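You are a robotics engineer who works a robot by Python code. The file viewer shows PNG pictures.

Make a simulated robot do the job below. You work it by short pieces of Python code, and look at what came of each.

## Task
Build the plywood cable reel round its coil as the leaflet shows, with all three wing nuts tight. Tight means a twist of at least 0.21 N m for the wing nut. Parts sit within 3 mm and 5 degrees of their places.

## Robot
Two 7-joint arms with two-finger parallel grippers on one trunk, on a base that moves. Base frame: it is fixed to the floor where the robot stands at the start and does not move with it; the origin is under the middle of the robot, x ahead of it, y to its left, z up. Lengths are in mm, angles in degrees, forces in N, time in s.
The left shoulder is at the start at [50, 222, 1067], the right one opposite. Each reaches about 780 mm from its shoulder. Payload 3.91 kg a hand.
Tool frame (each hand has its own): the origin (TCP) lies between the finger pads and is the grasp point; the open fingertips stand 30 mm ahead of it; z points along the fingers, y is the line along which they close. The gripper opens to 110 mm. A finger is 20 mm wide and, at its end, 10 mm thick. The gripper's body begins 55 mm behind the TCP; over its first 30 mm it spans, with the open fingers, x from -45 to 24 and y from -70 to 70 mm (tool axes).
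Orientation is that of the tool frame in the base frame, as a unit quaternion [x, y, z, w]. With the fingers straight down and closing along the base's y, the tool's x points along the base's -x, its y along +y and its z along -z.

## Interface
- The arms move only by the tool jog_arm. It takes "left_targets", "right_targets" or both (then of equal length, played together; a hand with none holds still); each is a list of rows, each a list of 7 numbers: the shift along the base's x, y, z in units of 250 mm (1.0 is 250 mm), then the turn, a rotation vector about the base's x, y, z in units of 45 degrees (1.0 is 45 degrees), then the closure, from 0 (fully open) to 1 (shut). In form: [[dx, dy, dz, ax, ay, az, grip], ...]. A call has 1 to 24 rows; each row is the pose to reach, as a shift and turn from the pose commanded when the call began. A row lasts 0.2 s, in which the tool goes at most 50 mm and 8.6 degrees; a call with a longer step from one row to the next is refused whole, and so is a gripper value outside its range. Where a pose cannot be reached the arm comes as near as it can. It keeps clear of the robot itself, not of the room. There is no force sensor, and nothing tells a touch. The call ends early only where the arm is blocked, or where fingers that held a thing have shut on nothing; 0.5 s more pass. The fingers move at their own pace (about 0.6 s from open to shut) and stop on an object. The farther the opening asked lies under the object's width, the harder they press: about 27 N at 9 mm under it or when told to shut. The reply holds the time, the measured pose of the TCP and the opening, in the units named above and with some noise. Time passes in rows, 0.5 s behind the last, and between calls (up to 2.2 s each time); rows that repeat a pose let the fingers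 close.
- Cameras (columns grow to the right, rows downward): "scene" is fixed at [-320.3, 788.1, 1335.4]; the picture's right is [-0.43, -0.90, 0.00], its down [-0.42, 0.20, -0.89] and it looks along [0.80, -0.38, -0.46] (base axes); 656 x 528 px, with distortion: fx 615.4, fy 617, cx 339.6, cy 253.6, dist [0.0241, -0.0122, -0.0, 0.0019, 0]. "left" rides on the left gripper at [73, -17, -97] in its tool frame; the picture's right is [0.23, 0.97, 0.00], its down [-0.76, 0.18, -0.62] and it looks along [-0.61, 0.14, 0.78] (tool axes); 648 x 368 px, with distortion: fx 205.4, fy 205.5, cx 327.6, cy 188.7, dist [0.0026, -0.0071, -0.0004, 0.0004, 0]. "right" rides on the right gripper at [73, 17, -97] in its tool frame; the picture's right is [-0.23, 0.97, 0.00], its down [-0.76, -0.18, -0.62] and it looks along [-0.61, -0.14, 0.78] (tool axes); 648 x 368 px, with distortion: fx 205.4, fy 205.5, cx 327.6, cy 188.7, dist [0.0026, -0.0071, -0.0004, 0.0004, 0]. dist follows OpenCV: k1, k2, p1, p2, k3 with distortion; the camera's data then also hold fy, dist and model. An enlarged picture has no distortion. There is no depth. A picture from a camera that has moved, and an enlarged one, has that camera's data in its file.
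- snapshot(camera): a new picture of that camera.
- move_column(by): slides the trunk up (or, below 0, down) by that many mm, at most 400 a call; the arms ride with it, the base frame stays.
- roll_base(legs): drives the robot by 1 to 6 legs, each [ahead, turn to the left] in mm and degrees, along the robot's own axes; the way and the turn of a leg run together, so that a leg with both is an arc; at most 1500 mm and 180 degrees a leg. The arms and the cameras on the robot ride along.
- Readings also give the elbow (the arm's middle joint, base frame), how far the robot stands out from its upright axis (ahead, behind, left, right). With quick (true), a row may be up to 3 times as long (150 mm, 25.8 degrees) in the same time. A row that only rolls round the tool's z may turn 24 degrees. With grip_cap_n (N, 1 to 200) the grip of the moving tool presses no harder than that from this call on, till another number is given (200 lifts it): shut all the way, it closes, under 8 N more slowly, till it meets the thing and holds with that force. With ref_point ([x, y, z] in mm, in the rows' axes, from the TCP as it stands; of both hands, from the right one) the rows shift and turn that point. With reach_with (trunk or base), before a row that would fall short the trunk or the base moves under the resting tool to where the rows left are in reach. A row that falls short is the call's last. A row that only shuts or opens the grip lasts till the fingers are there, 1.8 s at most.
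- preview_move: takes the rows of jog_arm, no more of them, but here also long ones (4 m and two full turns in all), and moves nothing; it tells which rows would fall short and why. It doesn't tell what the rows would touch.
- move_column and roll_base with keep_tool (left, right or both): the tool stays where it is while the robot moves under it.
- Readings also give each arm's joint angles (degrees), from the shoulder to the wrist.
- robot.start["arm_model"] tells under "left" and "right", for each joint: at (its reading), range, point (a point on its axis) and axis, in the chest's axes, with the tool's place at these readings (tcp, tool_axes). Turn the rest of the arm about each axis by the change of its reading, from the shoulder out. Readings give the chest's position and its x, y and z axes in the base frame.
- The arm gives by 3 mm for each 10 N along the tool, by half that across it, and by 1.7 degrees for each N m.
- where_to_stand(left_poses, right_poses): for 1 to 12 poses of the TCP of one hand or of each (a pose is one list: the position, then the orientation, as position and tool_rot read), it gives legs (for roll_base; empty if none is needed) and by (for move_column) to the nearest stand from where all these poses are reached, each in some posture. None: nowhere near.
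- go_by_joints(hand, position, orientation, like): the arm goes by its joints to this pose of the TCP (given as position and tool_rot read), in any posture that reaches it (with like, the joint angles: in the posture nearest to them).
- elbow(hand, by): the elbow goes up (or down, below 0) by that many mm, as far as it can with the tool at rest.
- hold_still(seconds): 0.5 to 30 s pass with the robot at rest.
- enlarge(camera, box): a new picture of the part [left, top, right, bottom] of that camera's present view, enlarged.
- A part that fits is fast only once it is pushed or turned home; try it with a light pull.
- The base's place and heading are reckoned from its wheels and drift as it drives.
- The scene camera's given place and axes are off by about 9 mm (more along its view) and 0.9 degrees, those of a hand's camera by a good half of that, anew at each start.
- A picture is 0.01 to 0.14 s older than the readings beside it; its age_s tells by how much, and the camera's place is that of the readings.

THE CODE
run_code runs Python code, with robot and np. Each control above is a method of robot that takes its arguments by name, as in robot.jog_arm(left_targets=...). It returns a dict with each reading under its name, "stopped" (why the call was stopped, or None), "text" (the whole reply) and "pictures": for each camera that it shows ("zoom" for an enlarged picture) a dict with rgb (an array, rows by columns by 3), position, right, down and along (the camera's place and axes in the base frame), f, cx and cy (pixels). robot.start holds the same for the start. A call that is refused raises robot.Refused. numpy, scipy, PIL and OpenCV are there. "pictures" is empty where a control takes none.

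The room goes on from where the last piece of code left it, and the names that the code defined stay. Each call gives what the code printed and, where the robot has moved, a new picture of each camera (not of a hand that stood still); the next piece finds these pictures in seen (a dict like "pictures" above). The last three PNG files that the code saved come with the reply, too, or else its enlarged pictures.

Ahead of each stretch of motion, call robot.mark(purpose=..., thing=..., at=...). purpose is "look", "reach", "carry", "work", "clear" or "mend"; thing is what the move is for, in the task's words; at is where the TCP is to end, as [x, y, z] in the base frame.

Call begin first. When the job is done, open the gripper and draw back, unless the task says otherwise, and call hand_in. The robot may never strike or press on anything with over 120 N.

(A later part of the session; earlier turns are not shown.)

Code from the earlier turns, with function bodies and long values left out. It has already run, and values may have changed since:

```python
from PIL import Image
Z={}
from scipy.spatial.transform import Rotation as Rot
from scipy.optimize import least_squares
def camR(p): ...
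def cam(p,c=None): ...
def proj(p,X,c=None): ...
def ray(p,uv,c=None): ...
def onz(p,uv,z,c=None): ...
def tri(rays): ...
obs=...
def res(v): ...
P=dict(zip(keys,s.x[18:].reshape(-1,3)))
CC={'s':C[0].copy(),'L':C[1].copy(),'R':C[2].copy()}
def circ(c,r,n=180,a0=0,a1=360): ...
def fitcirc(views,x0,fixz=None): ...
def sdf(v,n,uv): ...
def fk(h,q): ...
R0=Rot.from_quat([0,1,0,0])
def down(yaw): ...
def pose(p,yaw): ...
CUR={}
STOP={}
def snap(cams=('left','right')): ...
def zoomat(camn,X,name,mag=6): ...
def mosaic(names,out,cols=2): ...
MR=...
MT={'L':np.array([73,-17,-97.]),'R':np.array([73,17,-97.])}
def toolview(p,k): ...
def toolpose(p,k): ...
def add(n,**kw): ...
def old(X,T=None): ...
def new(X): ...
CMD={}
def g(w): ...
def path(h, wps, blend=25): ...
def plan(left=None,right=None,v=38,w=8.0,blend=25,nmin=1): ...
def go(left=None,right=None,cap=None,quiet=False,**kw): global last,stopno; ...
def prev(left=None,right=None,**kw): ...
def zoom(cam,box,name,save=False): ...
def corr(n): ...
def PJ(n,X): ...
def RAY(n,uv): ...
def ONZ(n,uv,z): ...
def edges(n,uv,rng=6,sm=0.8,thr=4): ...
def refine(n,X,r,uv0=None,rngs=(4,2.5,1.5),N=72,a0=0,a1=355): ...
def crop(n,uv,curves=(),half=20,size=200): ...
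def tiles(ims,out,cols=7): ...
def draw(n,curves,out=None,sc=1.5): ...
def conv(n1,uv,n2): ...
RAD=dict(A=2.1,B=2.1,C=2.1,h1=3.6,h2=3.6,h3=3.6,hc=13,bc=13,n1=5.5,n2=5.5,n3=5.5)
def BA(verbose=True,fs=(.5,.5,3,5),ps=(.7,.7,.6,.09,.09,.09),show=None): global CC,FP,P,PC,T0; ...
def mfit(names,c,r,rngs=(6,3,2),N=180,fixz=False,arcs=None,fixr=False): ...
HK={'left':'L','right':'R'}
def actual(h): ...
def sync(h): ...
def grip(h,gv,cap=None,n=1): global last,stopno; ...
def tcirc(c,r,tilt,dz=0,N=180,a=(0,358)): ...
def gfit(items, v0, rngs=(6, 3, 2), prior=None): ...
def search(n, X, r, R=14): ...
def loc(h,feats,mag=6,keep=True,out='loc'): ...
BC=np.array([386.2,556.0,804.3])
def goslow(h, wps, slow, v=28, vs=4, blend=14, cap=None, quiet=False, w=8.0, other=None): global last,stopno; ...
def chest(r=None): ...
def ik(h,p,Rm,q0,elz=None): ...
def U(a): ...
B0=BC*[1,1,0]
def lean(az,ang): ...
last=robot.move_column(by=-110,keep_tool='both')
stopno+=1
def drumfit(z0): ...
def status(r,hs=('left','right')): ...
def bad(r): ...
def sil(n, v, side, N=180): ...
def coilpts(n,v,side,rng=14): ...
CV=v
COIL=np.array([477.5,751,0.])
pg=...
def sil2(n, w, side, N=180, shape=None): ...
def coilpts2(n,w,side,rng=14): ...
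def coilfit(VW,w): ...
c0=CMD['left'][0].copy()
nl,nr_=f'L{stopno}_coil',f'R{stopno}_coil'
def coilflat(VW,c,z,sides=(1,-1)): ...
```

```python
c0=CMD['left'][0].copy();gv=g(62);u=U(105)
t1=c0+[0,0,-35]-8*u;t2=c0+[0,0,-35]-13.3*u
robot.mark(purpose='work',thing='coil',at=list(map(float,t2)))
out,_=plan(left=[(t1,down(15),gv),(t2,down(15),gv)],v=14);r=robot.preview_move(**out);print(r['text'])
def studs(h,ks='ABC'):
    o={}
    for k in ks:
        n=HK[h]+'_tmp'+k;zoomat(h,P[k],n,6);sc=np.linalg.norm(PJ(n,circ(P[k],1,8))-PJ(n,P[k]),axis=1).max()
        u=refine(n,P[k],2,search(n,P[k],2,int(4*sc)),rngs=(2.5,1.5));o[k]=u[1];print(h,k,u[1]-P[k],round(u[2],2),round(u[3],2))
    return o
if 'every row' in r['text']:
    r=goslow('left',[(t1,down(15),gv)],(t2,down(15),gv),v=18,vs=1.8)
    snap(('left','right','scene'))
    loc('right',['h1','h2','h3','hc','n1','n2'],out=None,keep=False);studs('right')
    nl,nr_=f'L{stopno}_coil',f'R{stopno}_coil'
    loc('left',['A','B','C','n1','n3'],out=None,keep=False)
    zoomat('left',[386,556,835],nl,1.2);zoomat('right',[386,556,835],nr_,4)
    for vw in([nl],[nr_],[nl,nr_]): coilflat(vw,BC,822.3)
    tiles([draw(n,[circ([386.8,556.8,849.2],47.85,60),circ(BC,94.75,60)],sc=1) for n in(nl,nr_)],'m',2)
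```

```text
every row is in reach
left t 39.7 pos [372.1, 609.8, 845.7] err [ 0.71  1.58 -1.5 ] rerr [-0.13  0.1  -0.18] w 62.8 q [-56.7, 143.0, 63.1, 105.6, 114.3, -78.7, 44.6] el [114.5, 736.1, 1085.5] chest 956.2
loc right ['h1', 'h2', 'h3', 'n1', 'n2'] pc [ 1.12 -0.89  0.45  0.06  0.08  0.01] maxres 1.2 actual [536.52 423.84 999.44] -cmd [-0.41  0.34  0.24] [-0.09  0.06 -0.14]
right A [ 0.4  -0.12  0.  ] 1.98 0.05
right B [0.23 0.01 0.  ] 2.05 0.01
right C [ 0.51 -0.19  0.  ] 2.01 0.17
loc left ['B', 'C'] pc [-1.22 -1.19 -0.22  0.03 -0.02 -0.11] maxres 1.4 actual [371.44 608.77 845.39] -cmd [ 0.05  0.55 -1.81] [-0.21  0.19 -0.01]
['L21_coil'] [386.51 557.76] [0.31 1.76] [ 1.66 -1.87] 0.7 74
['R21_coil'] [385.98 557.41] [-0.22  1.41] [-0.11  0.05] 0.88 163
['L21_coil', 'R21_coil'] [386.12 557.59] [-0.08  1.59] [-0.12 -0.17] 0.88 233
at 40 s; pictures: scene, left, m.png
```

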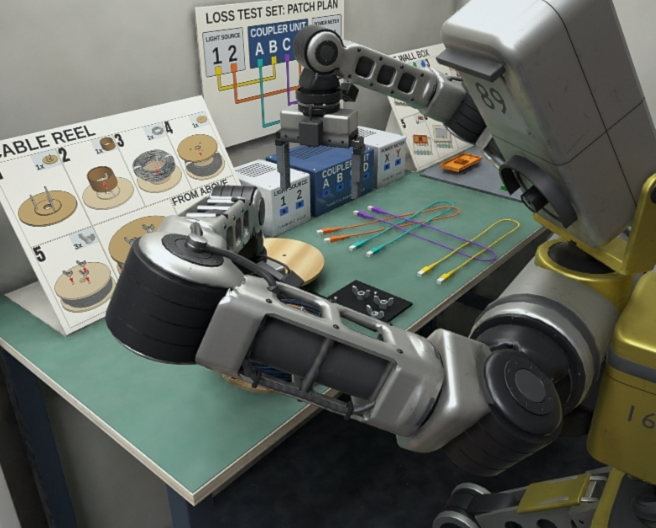

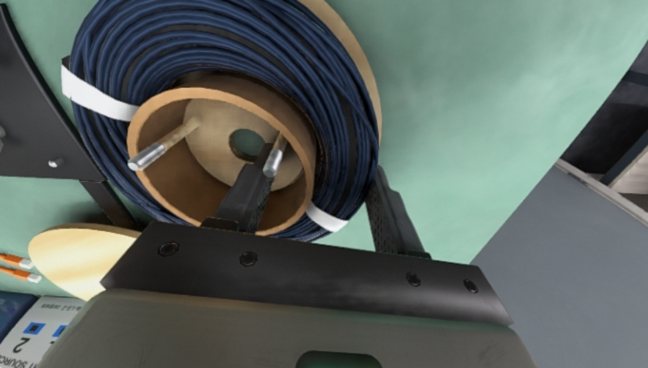

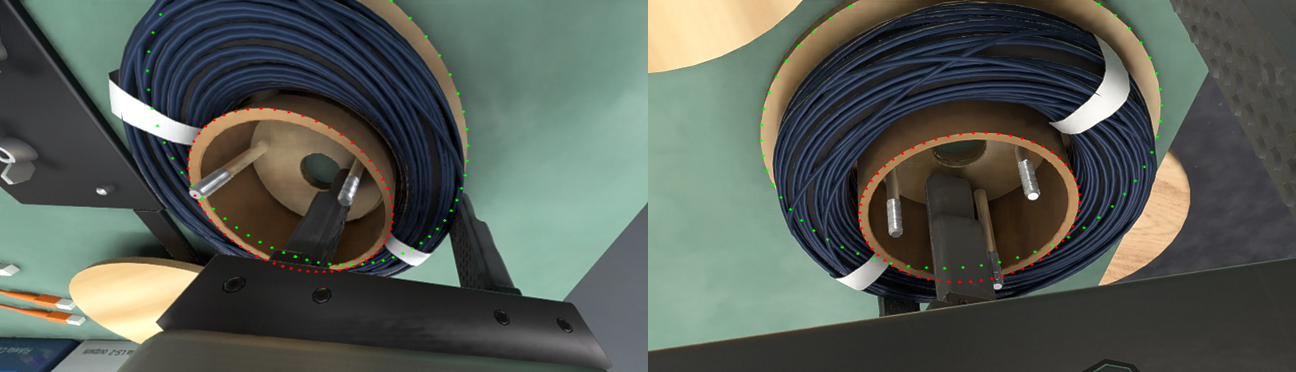

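```python
BA(verbose=False,fs=(.5,.3,.3,.1),ps=(.9,.9,.9,.1,.1,.1),show=list(RAD))
print(CC)
AZ=105;RH=lean(AZ,57)*down(AZ-180)
HOLD=B0+(75+19.7)*U(AZ)+[0,0,855.2+24.7];SB=HOLD+30*U(AZ)+[0,0,5]
print(HOLD,SB,'cam',SB+RH.apply(MT['L']+MR['L']@CC['L'][:3]),'tips',SB+RH.apply([[10,36,30],[-10,36,30]])-B0)
q=np.array(last['left_joint angles'])
print(ik('left',SB,RH,q),ik('left',HOLD,RH,q))
c0=CMD['left'][0].copy();gv=g(72)
FG=P['hc']*[1,1,0]-51.3*U(62)
WL=[(c0+3*u+[0,0,10],down(15),g(62)),(c0+5*u+[0,0,62],down(15),g(62)),(B0+115*u+[0,0,915],Rot.from_rotvec((RH*down(15).inv()).as_rotvec()*.65)*down(15),gv),(SB,RH,gv)]
WR=[(FG+[0,0,874],down(152),g(93))]
prev(left=WL,right=WR,blend=8,w=8.5)
```

```text
chi2 47.710282237296084 212 max 1.975745885303495 T [-11.43  -0.56   0.37] fp [ 9.65 55.08 29.95 -0.01] [0.11 0.23 0.3  0.1 ]
A [417.18 570.22 865.48] [0.4  0.32 0.67]
B [383.12 522.36 865.47] [0.39 0.34 0.67]
C [358.71 575.82 865.47] [0.38 0.32 0.68]
h1 [615.18 522.77 832.54] [0.55 0.46 0.7 ]
h2 [604.48 464.98 832.54] [0.54 0.47 0.7 ]
h3 [559.83 503.14 832.54] [0.49 0.42 0.7 ]
hc [593.16 496.96 832.55] [0.53 0.44 0.7 ]
n1 [459.62 387.02 813.56] [0.47 0.44 0.7 ]
n2 [419.8  367.13 813.56] [0.47 0.46 0.7 ]
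n3 [395.86 395.95 813.56] [0.44 0.43 0.7 ]
bc [386.32 556.11 808.14] [0.4  0.33 0.71]
{'s': array([-3.46,  4.61, -1.15,  0.31, -0.15, -0.29]), 'L': array([ 2.73, -3.51, -1.08,  0.24,  0.16,  0.11]), 'R': array([ 0.44, -5.93,  0.64, -0.11,  0.28,  0.24])}
[361.69 647.47 879.9 ] [353.93 676.45 884.9 ] cam [307.72 790.51 872.46] tips [[  7.6  110.73 860.17]
 [ 10.42 100.2  876.95]]
(array([-66.  , 121.48,  61.58,  85.85, 160.44, -79.47, -91.01]), 0.0, array([  30.16,  777.73, 1016.79])) (array([-66.  , 122.44,  61.53,  90.82, 160.44, -73.98, -89.04]), 0.0, array([  34.83,  777.11, 1018.44]))
15 rows: every row is in reach
at 40 s; pictures: scene
```

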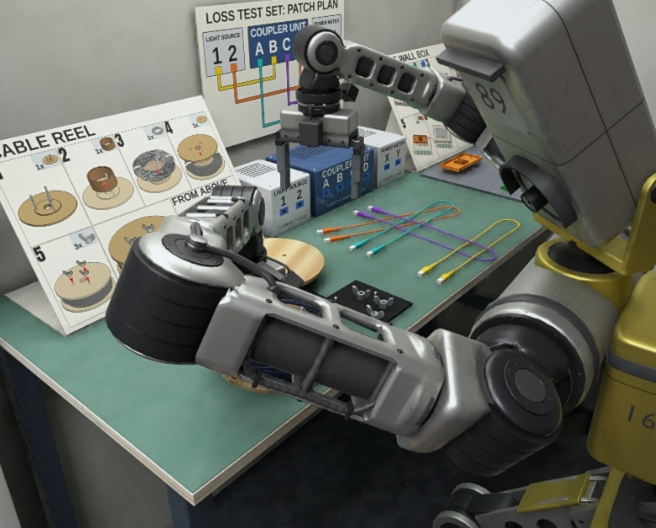

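```python
BC=np.r_[(P['A']+P['B']+P['C'])[:2]/3,804.65];B0=BC*[1,1,0];ZF=855.55
AZ=110;RH=lean(AZ,57)*down(AZ-180)
HOLD=B0+(75+19.7)*U(AZ)+[0,0,ZF+24.7];SB=HOLD+30*U(AZ)+[0,0,5]
print(ik('left',SB,RH,q),ik('left',HOLD,RH,q))
WL=[(c0+3*u+[0,0,10],down(15),g(62)),(c0+5*u+[0,0,64],down(15),g(62)),(B0+118*U(108)+[0,0,920],Rot.from_rotvec((RH*down(15).inv()).as_rotvec()*.6)*down(15),gv),(SB,RH,gv)]
def cloud(w):
    f=[[x,s*(w/2+y),z] for x in(-10,10) for s in(1,-1) for y in(0,12) for z in(30,10,-20)]
    return np.array(f+[[x,y,z] for x in(-45,24) for y in(-70,70) for z in(-55,-85)]+[[x,y,z] for x in(55,100) for y in(-40,5) for z in(-72,-120)],float)
PP,RR,GG=path('left',WL,8)
for i in range(60,len(PP),12):
    X=PP[i]+RR[i].apply(cloud(110*(1-GG[i])));rr=np.linalg.norm(X[:,:2]-B0[:2],axis=1)
    print(i,round((X[:,2]-np.where(rr<52,866,np.where(rr<95,841,799))).min(),1),end='; ')
r=prev(left=WL,right=WR,blend=8,w=8.5)
if 'every row' in r['text']:
    goslow('left',None,(c0-1.2*u,down(15),g(62)),vs=2)
    robot.mark(purpose='reach',thing='top flange',at=[float(FG[0]),float(FG[1]),857])
    r=go(left=WL,right=WR,blend=8,w=8.5)
    snap(('left','right','scene'))
    loc('right',['h1','h2','h3','hc','n1','n2'],out='loc')
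```

```text
(array([-66.  , 116.16,  63.95,  92.04, 157.21, -74.75, -85.48]), 0.0, array([   4.35,  779.59, 1008.08])) (array([-66.  , 117.81,  63.45,  96.3 , 157.35, -69.24, -83.7 ]), 0.0, array([  12.37,  779.26, 1010.92]))
60 10.7; 72 17.6; 84 21.2; 96 30.5; 108 52.7; 120 54.4; 132 50.0; 144 51.7; 156 52.7; 15 rows: every row is in reach
left t 40.1 pos [372.6, 609.1, 846.6] err [ 0.9   2.04 -0.6 ] rerr [-0.13  0.1  -0.18] w 62.7 q [-56.6, 143.1, 63.1, 105.8, 114.3, -78.6, 44.7] el [114.5, 736.1, 1085.5] chest 956.2
left t 43.7 pos [345.1, 675.0, 883.5] err [ 1.41  1.69 -1.75] rerr [ 0.08  0.18 -0.06] w 71.4 q [-62.7, 117.1, 58.9, 91.7, 159.3, -74.3, -87.6] el [7.3, 775.8, 1015.9] chest 957.9
right t 43.7 pos [569.1, 453.3, 874.4] err [0.02 1.63 0.4 ] rerr [ 0.03  0.11 -0.02] w 93.0 q [104.4, 19.9, -92.1, 73.5, 102.4, -96.5, -67.8] el [520.1, 169.5, 1029.0] chest 957.9
loc right ['h1', 'h2', 'h3', 'hc', 'n2'] pc [ 0.8   0.41 -0.71 -0.02 -0.04  0.03] maxres 0.9 actual [569.68 452.04 874.8 ] -cmd [0.6  0.37 0.8 ] [ 0.1   0.11 -0.08]
at 44 s; pictures: scene, right, left, loc.png
```

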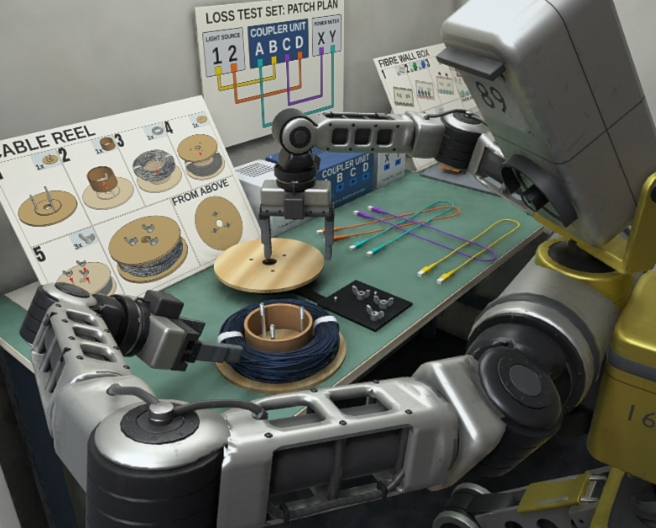

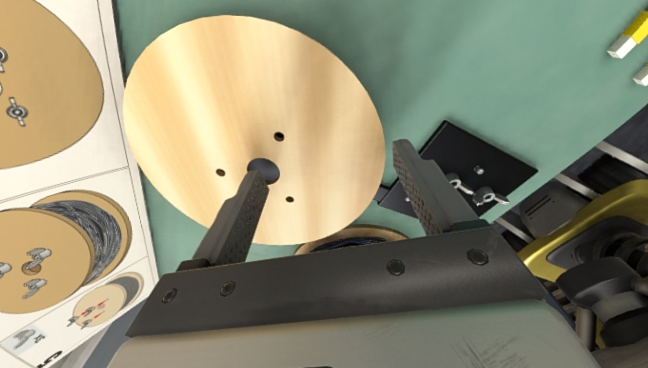

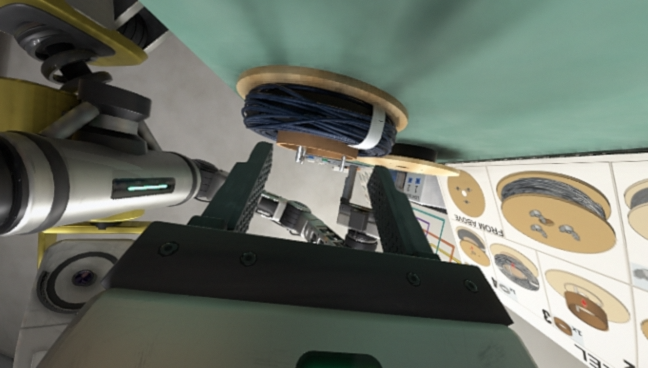

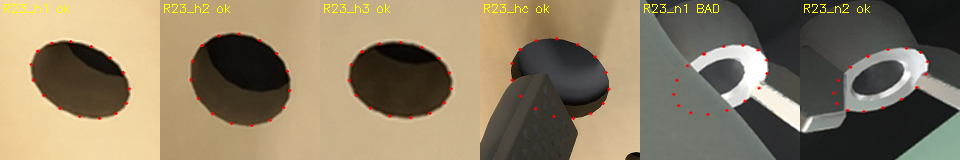

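```python
HK['scene']='s'
def zoomat(camn,X,name,mag=6):
    p=CUR[camn]; H,W=p['rgb'].shape[:2]
    u=proj(p,old(X) if camn=='scene' else X,CC[name[0]]); w=W/mag/2;h=H/mag/2
    u=np.clip(u,[w,h],[W-w,H-h])
    return zoom(camn,[int(round(u[0]-w)),int(round(u[1]-h)),int(round(u[0]+w)),int(round(u[1]+h))],name)
def tipbox(h,w):
    p,Rm=actual(h);o=[]
    for s in(1,-1):
        c=np.array([[10,s*w/2,30],[-10,s*w/2,30],[-10,s*(w/2+10),30],[10,s*(w/2+10),30],[10,s*w/2,30]])
        o.append(p+Rm.apply(np.concatenate([np.linspace(a,b,6) for a,b in zip(c[:-1],c[1:])])))
    return o
studs('scene')
zoomat('scene',[570,455,845],'s23_f',6);zoomat('left',[580,480,835],'L23_f',6);zoomat('scene',[386,556,825],'s23_reel',4.2)
for z in(821.7,822.7):coilflat(['s23_reel'],BC,z,sides=(1,))
print(mfit(['s23_reel'],[386.8,556.8,849.55],47.85,fixz=True,rngs=(4,2)))
draw('s23_f',tipbox('right',93),'a');draw('L23_f',tipbox('right',93),'b');draw('s23_reel',[],'c',1.3);
```

```text
scene A [0.05 0.18 0.  ] 2.0 0.06
scene B [0.09 0.13 0.  ] 2.02 0.07
scene C [0.1  0.27 0.  ] 2.02 0.01
['s23_reel'] [386.88 556.69] [0.54 0.56] [ 4.32 -5.25] 1.43 109
['s23_reel'] [385.49 557.09] [-0.85  0.96] [ 4.26 -5.38] 1.38 106
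(array([386.87, 557.43, 849.55]), np.float64(47.89), 0.03, 175)
at 44 s; pictures: a.png, b.png, c.png
```

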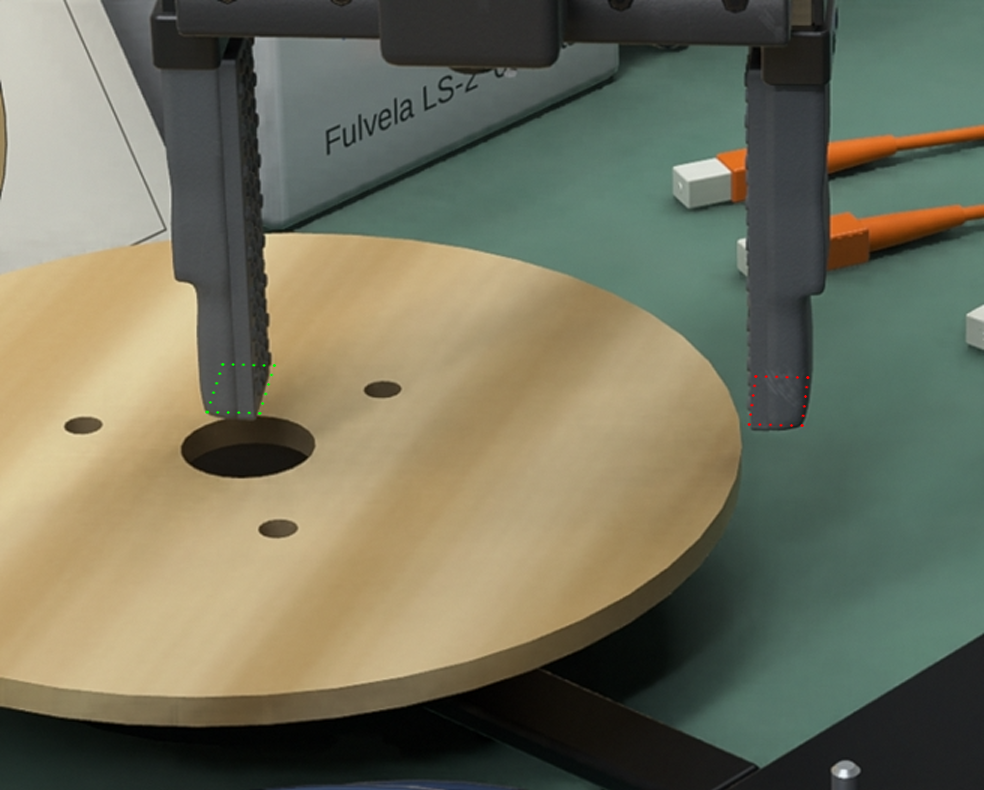

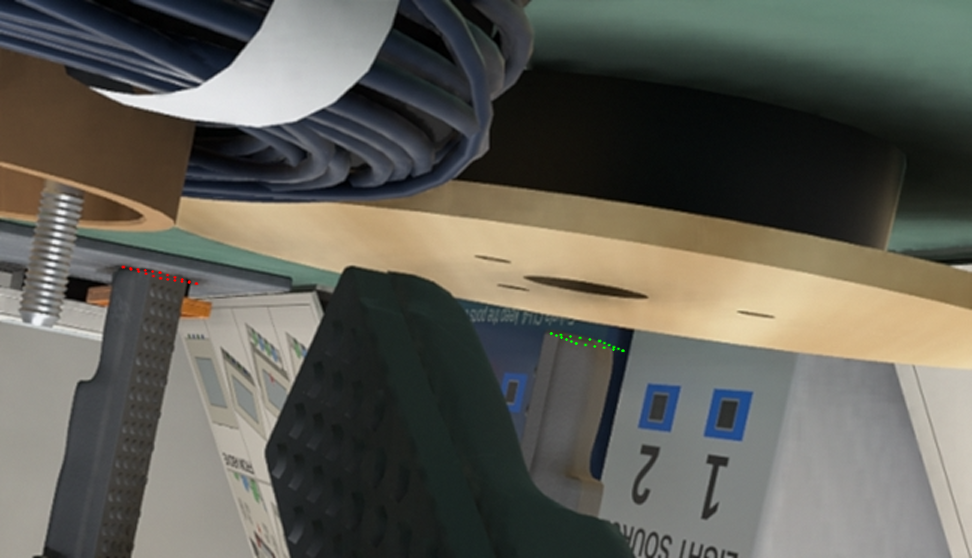

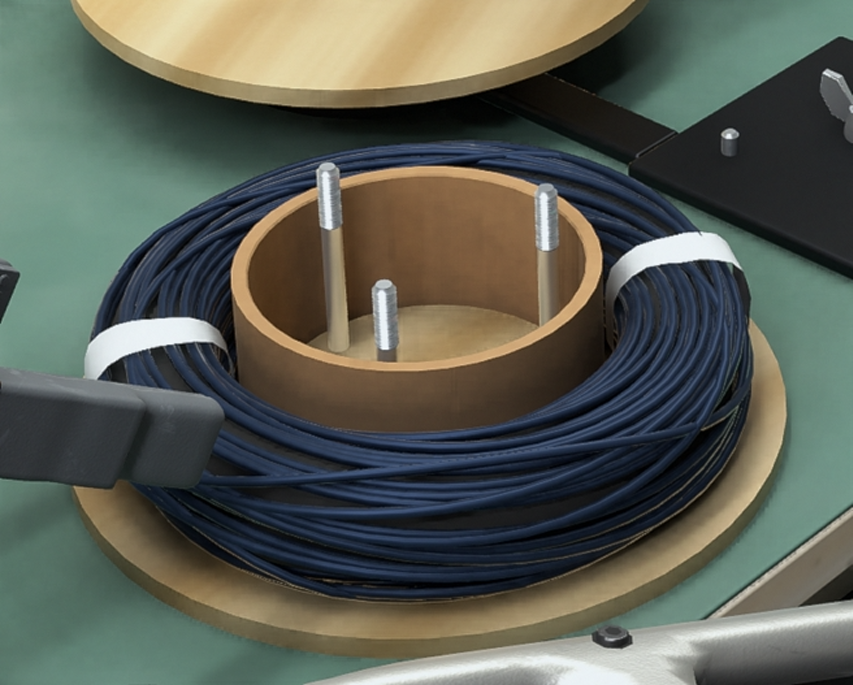

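```python
sync('right')
gw=g(93)
r=goslow('right',[(FG+[0,0,867],down(152),gw)],(FG+[0,0,857.2],down(152),gw),vs=3.5)
snap(('right','scene'))
p,Rm=loc('right',['h1','h2','h3','n2'],out='loc',keep=False)
zoomat('scene',[570,455,845],'s24_f',6);draw('s24_f',tipbox('right',93),'a')
if p[2]<858.3:
    grip('right',1,cap=200)
```

```text
sync right [569.68 452.04 874.8 ] [0.6  0.37 0.8 ] [ 0.1   0.11 -0.08]
right t 44.7 pos [568.5, 451.4, 859.6] err [-0.58 -0.27  2.4 ] rerr [ 0.14  0.08 -0.02] w 92.5 q [102.7, 20.6, -92.5, 75.1, 101.1, -94.8, -67.1] el [523.1, 165.8, 1019.0] chest 958.0
loc right ['h1', 'h3', 'n2'] pc [ 0.03  0.04  0.92  0.02  0.01 -0.1 ] maxres 1.0 actual [569.09 451.27 858.04] -cmd [ 0.01 -0.39  0.84] [ 0.12  0.03 -0.1 ]
right t 45.7 pos [568.4, 451.4, 859.4] err [-0.68 -0.27  2.2 ] rerr [ 0.39 -0.33 -0.13] w 83.9 q [102.7, 20.8, -92.5, 75.5, 100.9, -94.6, -66.7] el [525.3, 166.7, 1018.7] chest 958.0
at 46 s; pictures: scene, right, loc.png, a.png
```

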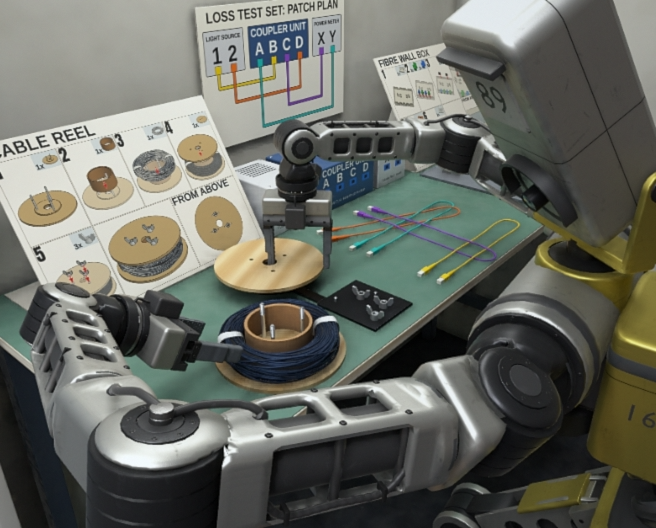

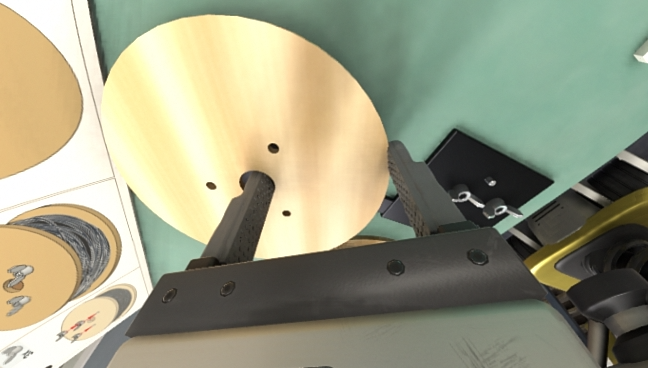

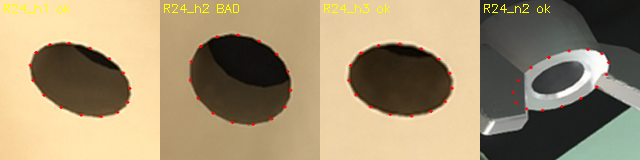

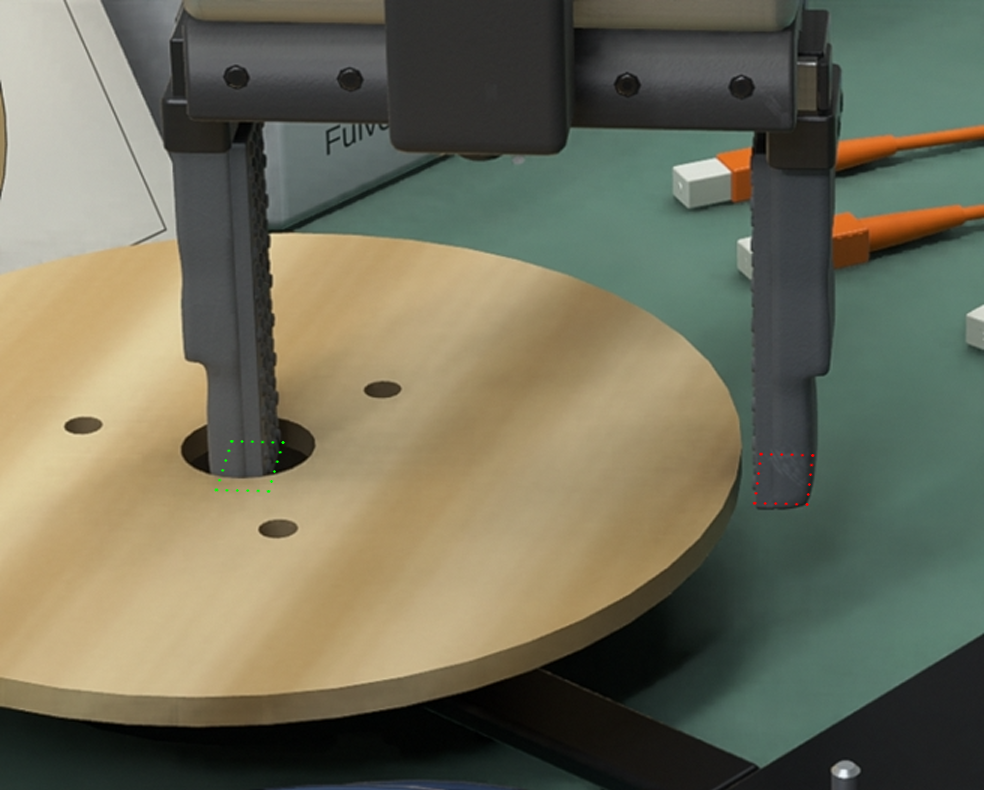

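```python
HA=np.mean([(np.degrees(np.arctan2(*(P[k]-P['hc'])[[1,0]])))%120 for k in('h1','h2','h3')]);SA=np.mean([(np.degrees(np.arctan2(*(P[k]-BC)[[1,0]])))%120 for k in 'ABC'])
HR=np.mean([np.linalg.norm((P[k]-P['hc'])[:2]) for k in('h1','h2','h3')]);print(HA,SA,HR,[np.linalg.norm((P[k]-BC)[:2]) for k in 'ABC'])
def fl_hole(v,i,r=3.55,N=48,dz=0):
    return Rot.from_rotvec([v[3],v[4],0],degrees=True).apply(circ(HR*U(v[5]+120*i)+[0,0,dz],r,N,0,352))+v[:3]
def flange_fit(v0,cams=('right','scene'),tag=''):
    v0=np.array(v0,float);it=[];names=[]
    for c in cams:
        n=f'{HK[c]}{stopno}_fl';zoomat(c,v0[:3]+(Rot.from_matrix(actual(c)[1].as_matrix()).apply([15,0,0]) if c=='right' else 0),n,{'right':1.45,'scene':4.4}[c]);names.append(n)
        it+=[(n,lambda v:tcirc(v[:3],94.72,v[3:5]))]
    return it,names
def fitfl(v0,cams=('right','scene')):
    it,names=flange_fit(v0,cams);v=np.array(v0,float);o={}
    for n in names:
        for i in range(3):
            X=fl_hole(v,i,0,1)[0];sc=np.linalg.norm(PJ(n,circ(X,1,8))-PJ(n,X),axis=1).max()
            u=refine(n,X,3.55,search(n,X,3.55,int(5*sc)),rngs=(2.5,1.5))
            if abs(u[2]-3.55)<.25 and u[3]<.3:o[n,i]=u[0]
    k=(stopno,'R');pc0=PC.get(k);ps=np.array([.9,.9,.9,.11,.11,.11])*(1 if pc0 is None else .4);pc0=np.zeros(6) if pc0 is None else pc0.copy();x=np.r_[v,pc0]
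    for rng in (0,3,1.5):
        PC[k]=x[6:];E=[edges(n,PJ(n,fn(x[:6])),rng) for n,fn in it] if rng else []
        def f(x):
            PC[k]=x[6:]
            return np.concatenate([(x[6:]-pc0)/ps]+[(PJ(n,fl_hole(x[:6],i,0,1)[0])-u)/.15 for (n,i),u in o.items()]+[((PJ(n,fn(x[:6]))-e[0])*e[1]).sum(1)[e[2]]/1. for (n,fn),e in zip(it,E)])
        s=least_squares(f,x,loss='soft_l1',f_scale=1);x=s.x
    PC[k]=x[6:];p,Rm=actual('right')
    print('flange',x[:6],'holes',len(o),'res',np.abs(s.fun[6:6+2*len(o)]).max().round(1),'tcp',p,'in hand',Rm.inv().apply(x[:3]-p));return x[:6],names
snap(('right','scene'));v,names=fitfl([*P['hc'],0,0,HA])
robot.mark(purpose='carry',thing='top flange',at=[float(x) for x in B0-51.3*U(62+SA-HA)+[0,0,881]])
r=goslow('right',None,(FG+[0,0,868],down(152),1),vs=5.5)
snap(('left','right','scene'));v,names=fitfl(v+[0,0,10,0,0,0]);FV=v
for n,o in zip(names,'ab'):draw(n,[tcirc(v[:3],94.72,v[3:5],0,60)]+[fl_hole(v,i,N=10) for i in range(3)],o,1.3)
```

```text
49.50697167479664 24.542059027659437 33.919339865148324 [np.float64(33.909119601455174), np.float64(33.925490968078705), np.float64(33.92704728565118)]
flange [592.99 496.73 832.47  -0.03   0.03  49.58] holes 6 res 1.0 tcp [568.98 451.24 857.93] in hand [ -0.29 -51.27  25.78]
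right t 46.6 pos [568.5, 450.9, 868.6] err [-0.58 -0.77  0.6 ] rerr [-0.19  0.17 -0.24] w 83.9 q [103.5, 20.0, -91.9, 74.0, 101.6, -96.4, -67.2] el [524.1, 168.2, 1023.3] chest 957.9
flange [592.73 496.96 842.23  -0.64   0.37  49.64] holes 6 res 1.1 tcp [568.83 451.73 868.28] in hand [ -0.29 -51.3   25.76]
at 47 s; pictures: scene, right, a.png, b.png
```

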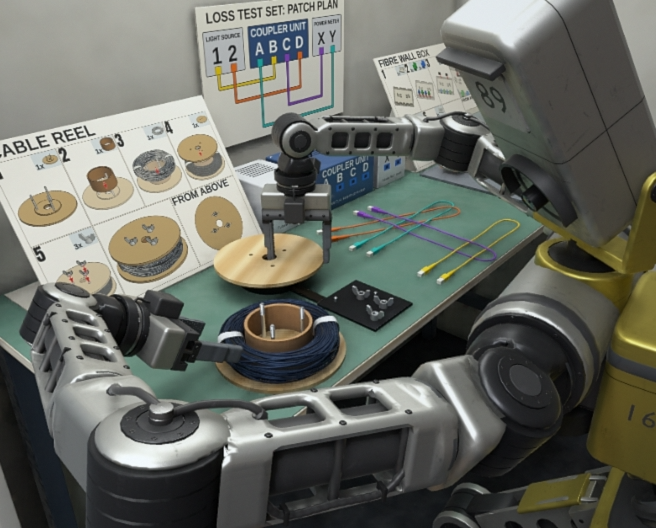

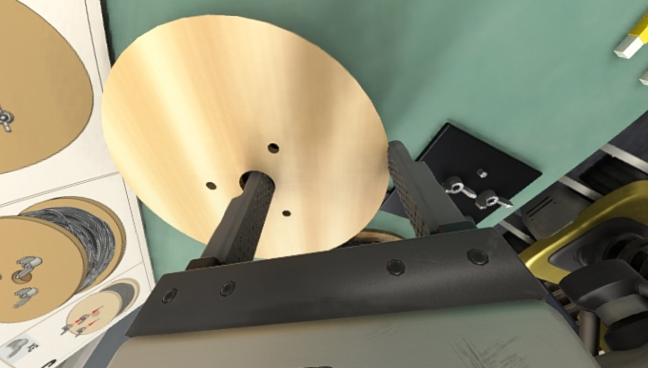

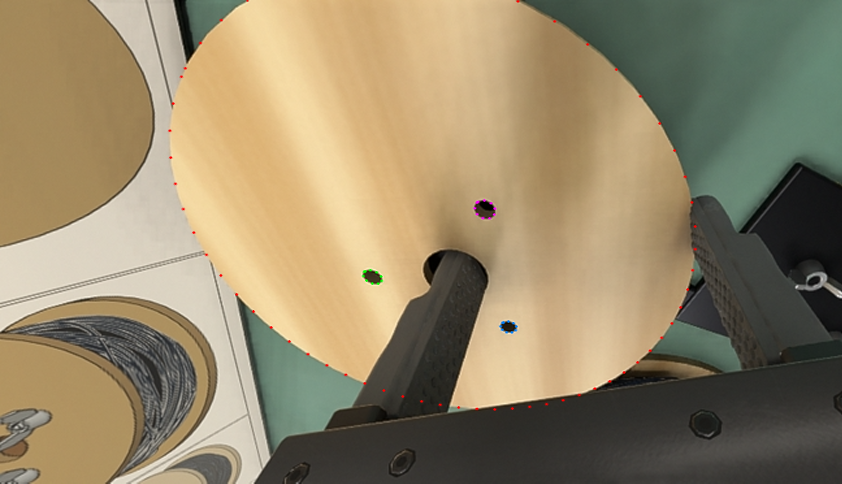

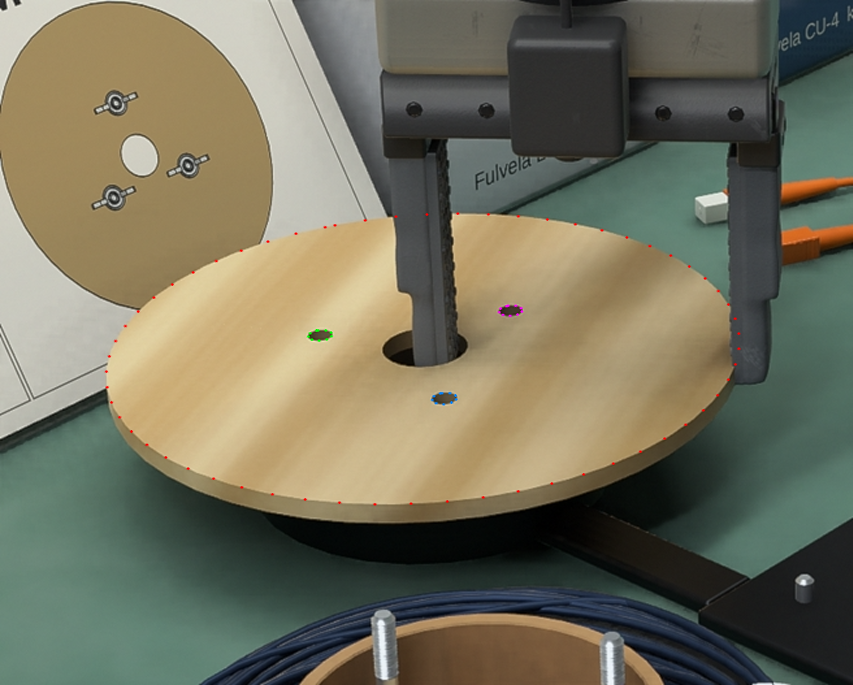

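```python
def flR(v): return Rot.from_rotvec([v[3],v[4],0],degrees=True)*Rot.from_euler('z',v[5],degrees=True)
def fl_target(v,z):
    dR=Rot.from_euler('z',SA,degrees=True)*flR(v).inv();p,Rm=actual('right')
    pt=np.array([BC[0],BC[1],z])+dR.apply(p-v[:3])
    return CMD['right'][0]+pt-p,dR*CMD['right'][1]
tp,tR=fl_target(FV,876.5);c0,cR=CMD['right'][0].copy(),CMD['right'][1];print(tp,(tR*R0.inv()).as_rotvec(degrees=True))
mid=Rot.from_rotvec((tR*cR.inv()).as_rotvec()*.15)*cR
WP=[(c0+.15*(tp-c0)*[1,1,0]+[0,0,48],mid,1),(tp+[0,0,14],tR,1),(tp,tR,1)]
r=prev(right=WP,v=22,blend=10)
if 'every row' in r['text']:
    r=go(right=WP,v=22,blend=10)
    snap(('left','right','scene'));v,names=fitfl([BC[0],BC[1],876.5,0,0,SA]);FV=v;print(v[:2]-BC[:2],v[5]-SA)
    for n,o in zip(names,'ab'):draw(n,[tcirc(v[:3],94.72,v[3:5],0,60)]+[fl_hole(v,i,N=10) for i in range(3)],o,1.3)
```

```text
[345.49 525.05 901.6 ] [ -0.44  -0.81 126.9 ]
14 rows: every row is in reach
right t 49.8 pos [343.2, 524.9, 900.8] err [-2.29 -0.15 -0.8 ] rerr [-0.06  0.3  -0.04] w 83.8 q [113.1, -1.3, -89.1, 86.3, 112.5, -91.6, -8.5] el [463.0, 260.3, 1071.8] chest 958.2
flange [385.23 555.83 875.61   0.09  -0.06  24.56] holes 6 res 0.4 tcp [344.14 524.6  900.95] in hand [ -0.4  -51.38  25.81]
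[-1.11 -0.3 ] 0.015846039000489753
at 50 s; pictures: scene, right, a.png, b.png
```

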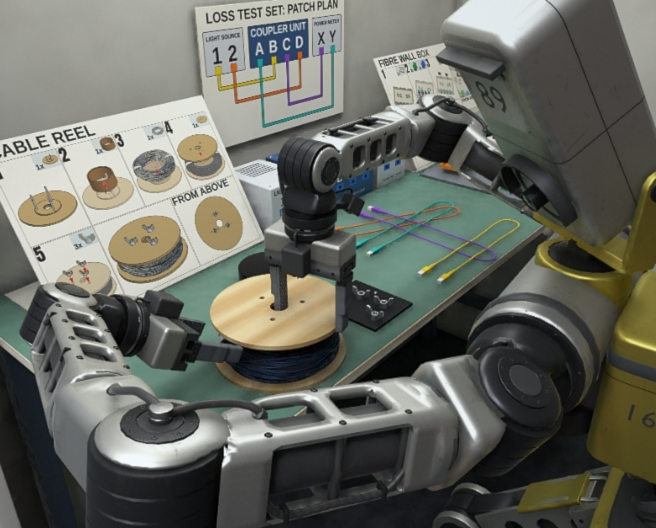

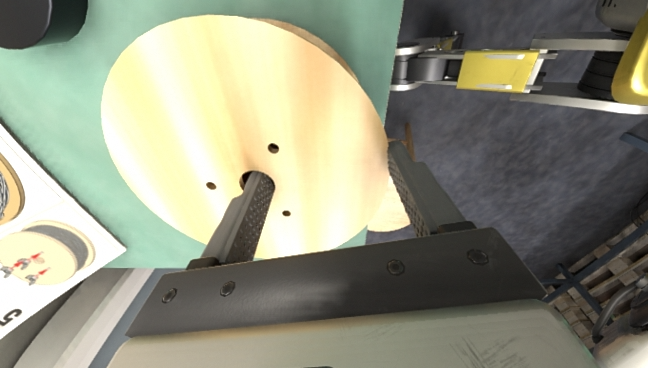

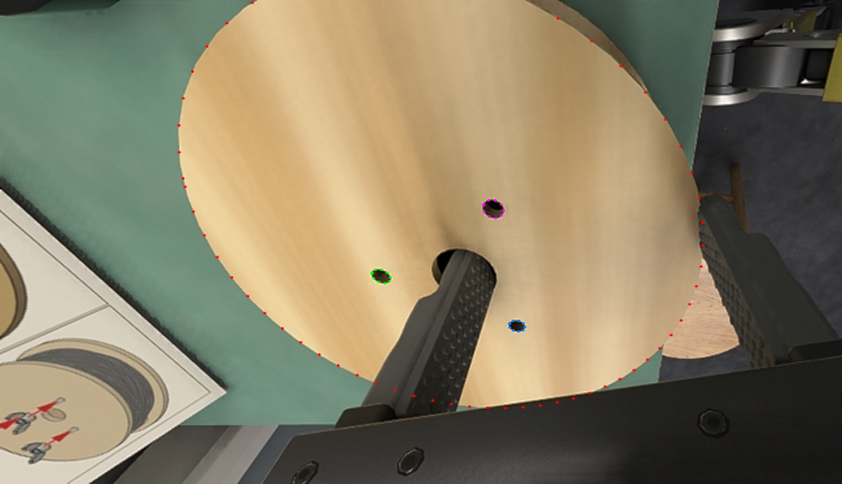

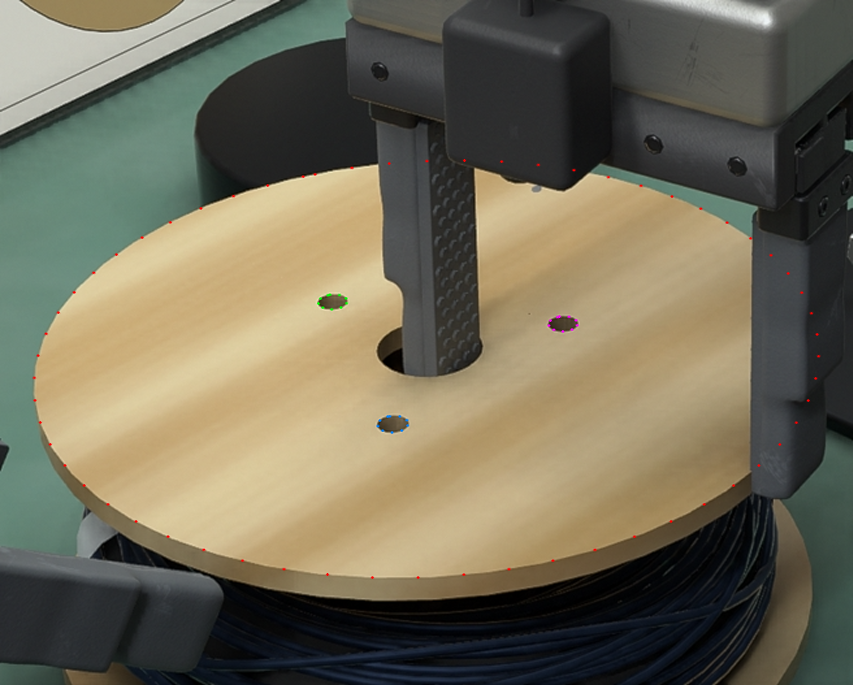

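```python
zoomat('left',[386,556,850],'L27_a',2.8);zoomat('left',[386,556,865],'L27_b',6)
p,Rm=actual('left');print(p)
cs=[circ(BC,94.72,40,50,170),circ(BC-[0,0,6],94.72,40,50,170),tcirc(FV[:3],94.72,FV[3:5],0,40,(50,170)),tcirc(FV[:3],94.72,FV[3:5],-6,40,(50,170)),circ([386.9,557.3,849.55],47.85,30,30,190),np.concatenate([circ(P[k],2,8) for k in 'ABC'])]
tiles([draw(n,cs,sc=2)[::-1,::-1] for n in('L27_a','L27_b')],'m',1)
```

```text
[343.81 673.78 883.79]
at 50 s; pictures: m.png
```

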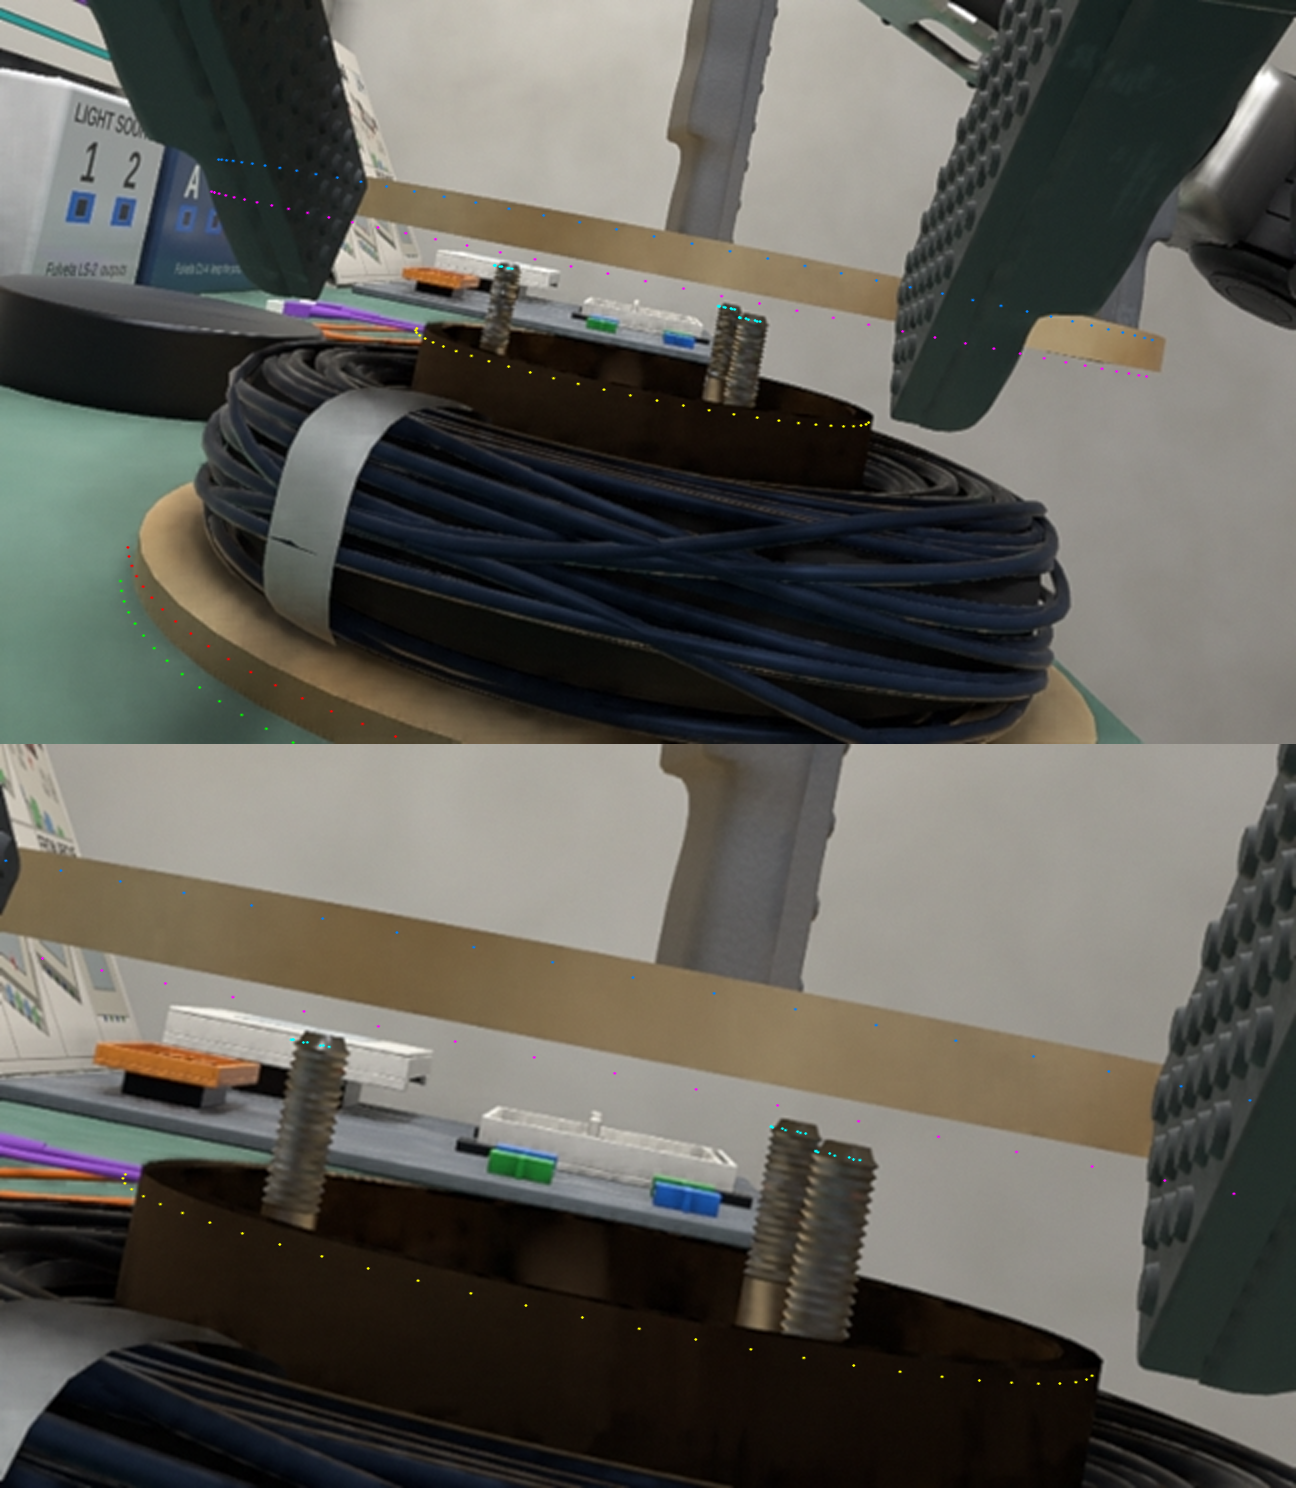

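```python
c0,cR=CMD['right'][0].copy(),CMD['right'][1]
r=goslow('right',[(c0+[1.2,.45,-1.2],cR,1)],(c0+[1.2,.45,-7.5],cR,1),vs=2.2)
snap(('left','right','scene'));v,names=fitfl([BC[0],BC[1],868.3,0,0,SA]);FV=v;print(v[:2]-BC[:2],v[5]-SA)
zoomat('right',[386,556,868],'R28_h',4);draw('R28_h',[],'a');draw(names[1],[],'b',1)
```

```text
right t 51.0 pos [345.7, 525.8, 894.9] err [-0.99  0.3   0.8 ] rerr [ 0.04  0.25 -0.04] w 83.8 q [112.4, -1.0, -89.6, 86.9, 111.8, -91.1, -8.4] el [461.2, 262.8, 1067.7] chest 958.2
flange [387.03 555.42 869.12   0.13  -0.13  24.63] holes 6 res 0.4 tcp [345.96 524.21 894.56] in hand [ -0.33 -51.36  25.9 ]
[ 0.7  -0.71] 0.08573072482037247
at 51 s; pictures: scene, right, a.png, b.png
```

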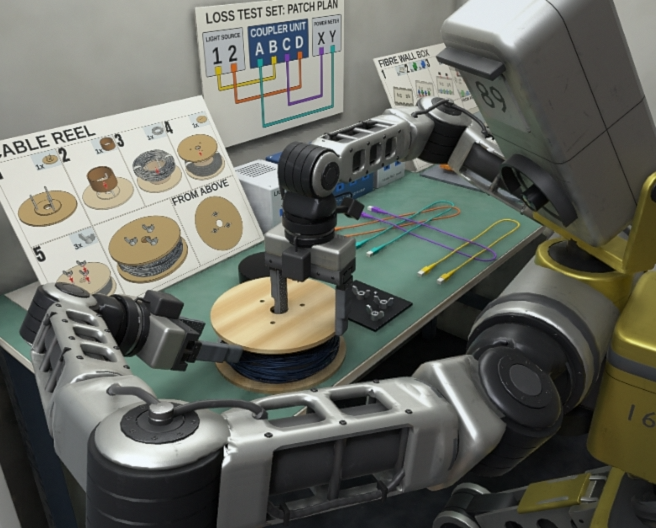

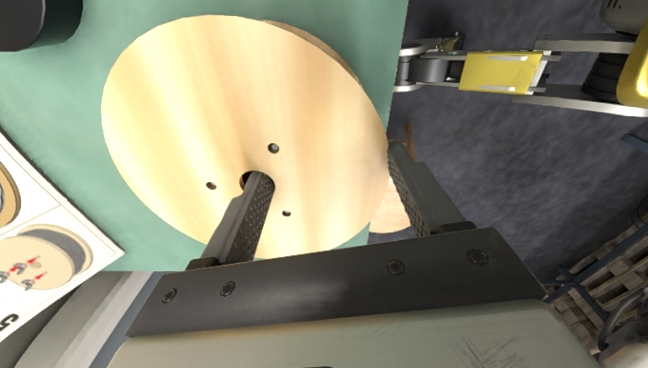

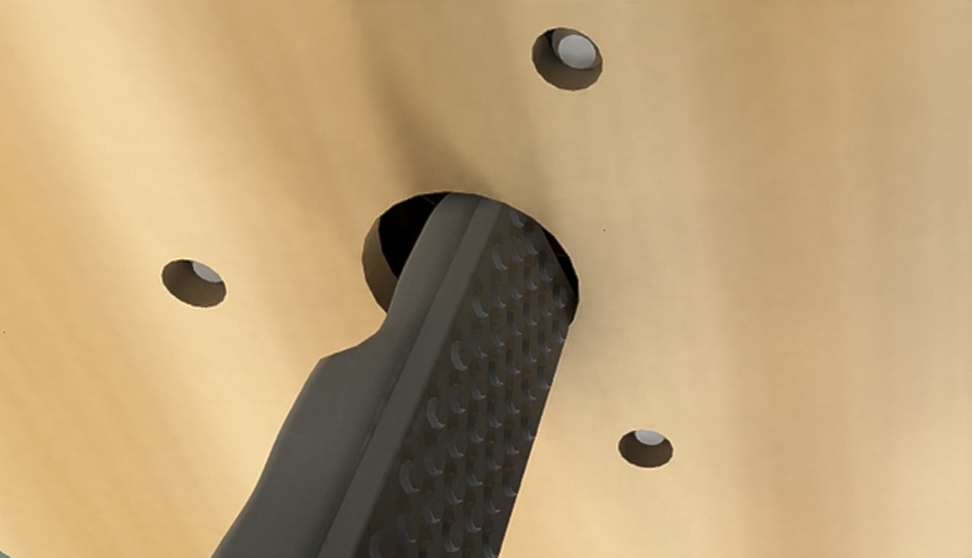

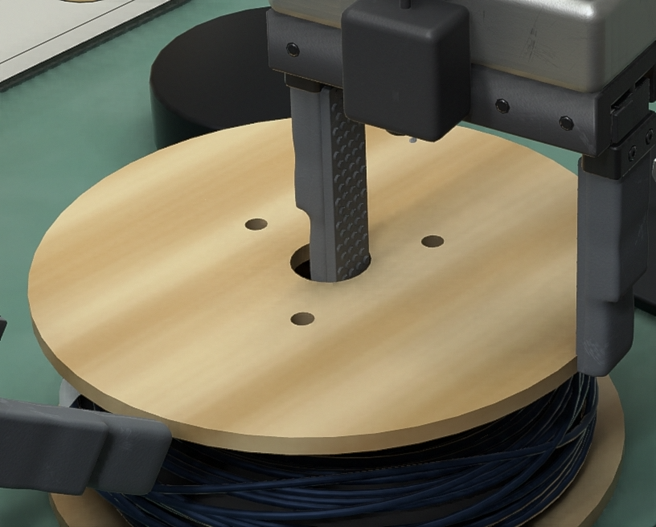

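```python
c0=CMD['right'][0].copy()
r=goslow('right',None,(c0+[-.4,.4,-14.1],cR,1),vs=3.6)
snap(('left','right','scene'));loc('right',['A','B','C'],out=None,keep=False)
studs('scene')
zoomat('scene',[386,556,850],'s29',4.2);zoomat('left',[386,556,850],'L29',2.8);zoomat('right',[386,556,855],'R29',1.45)
print(mfit(['s29','R29'],[BC[0],BC[1],ZF],94.72,rngs=(5,3,2)))
draw('s29',[],'a',1.2);Image.fromarray(draw('L29',[])[::-1,::-1]).save('b.png')
zoomat('scene',[425,385,812],'s29_n',8);draw('s29_n',[],'c',1.5);
```

```text
right t 52.1 pos [344.8, 525.6, 880.9] err [-1.49 -0.3   0.9 ] rerr [ 0.04  0.25 -0.04] w 83.8 q [111.0, -1.2, -90.5, 87.7, 110.5, -89.8, -7.9] el [466.9, 263.4, 1064.0] chest 958.2
loc right ['A', 'B', 'C'] pc [ 0.5  -0.7  -1.66  0.04  0.   -0.14] maxres 1.8 actual [345.44 525.   880.62] -cmd [-0.85 -0.9   0.62] [0.06 0.21 0.05]
scene A [0.03 0.19 0.  ] 1.96 0.05
scene B [0.06 0.19 0.  ] 1.98 0.02
scene C [-5.17  2.89  0.  ] 2.18 0.4
(array([386.44, 556.5 , 855.6 ]), np.float64(94.75), 0.27, 242)
at 52 s; pictures: scene, right, a.png, b.png, c.png
```

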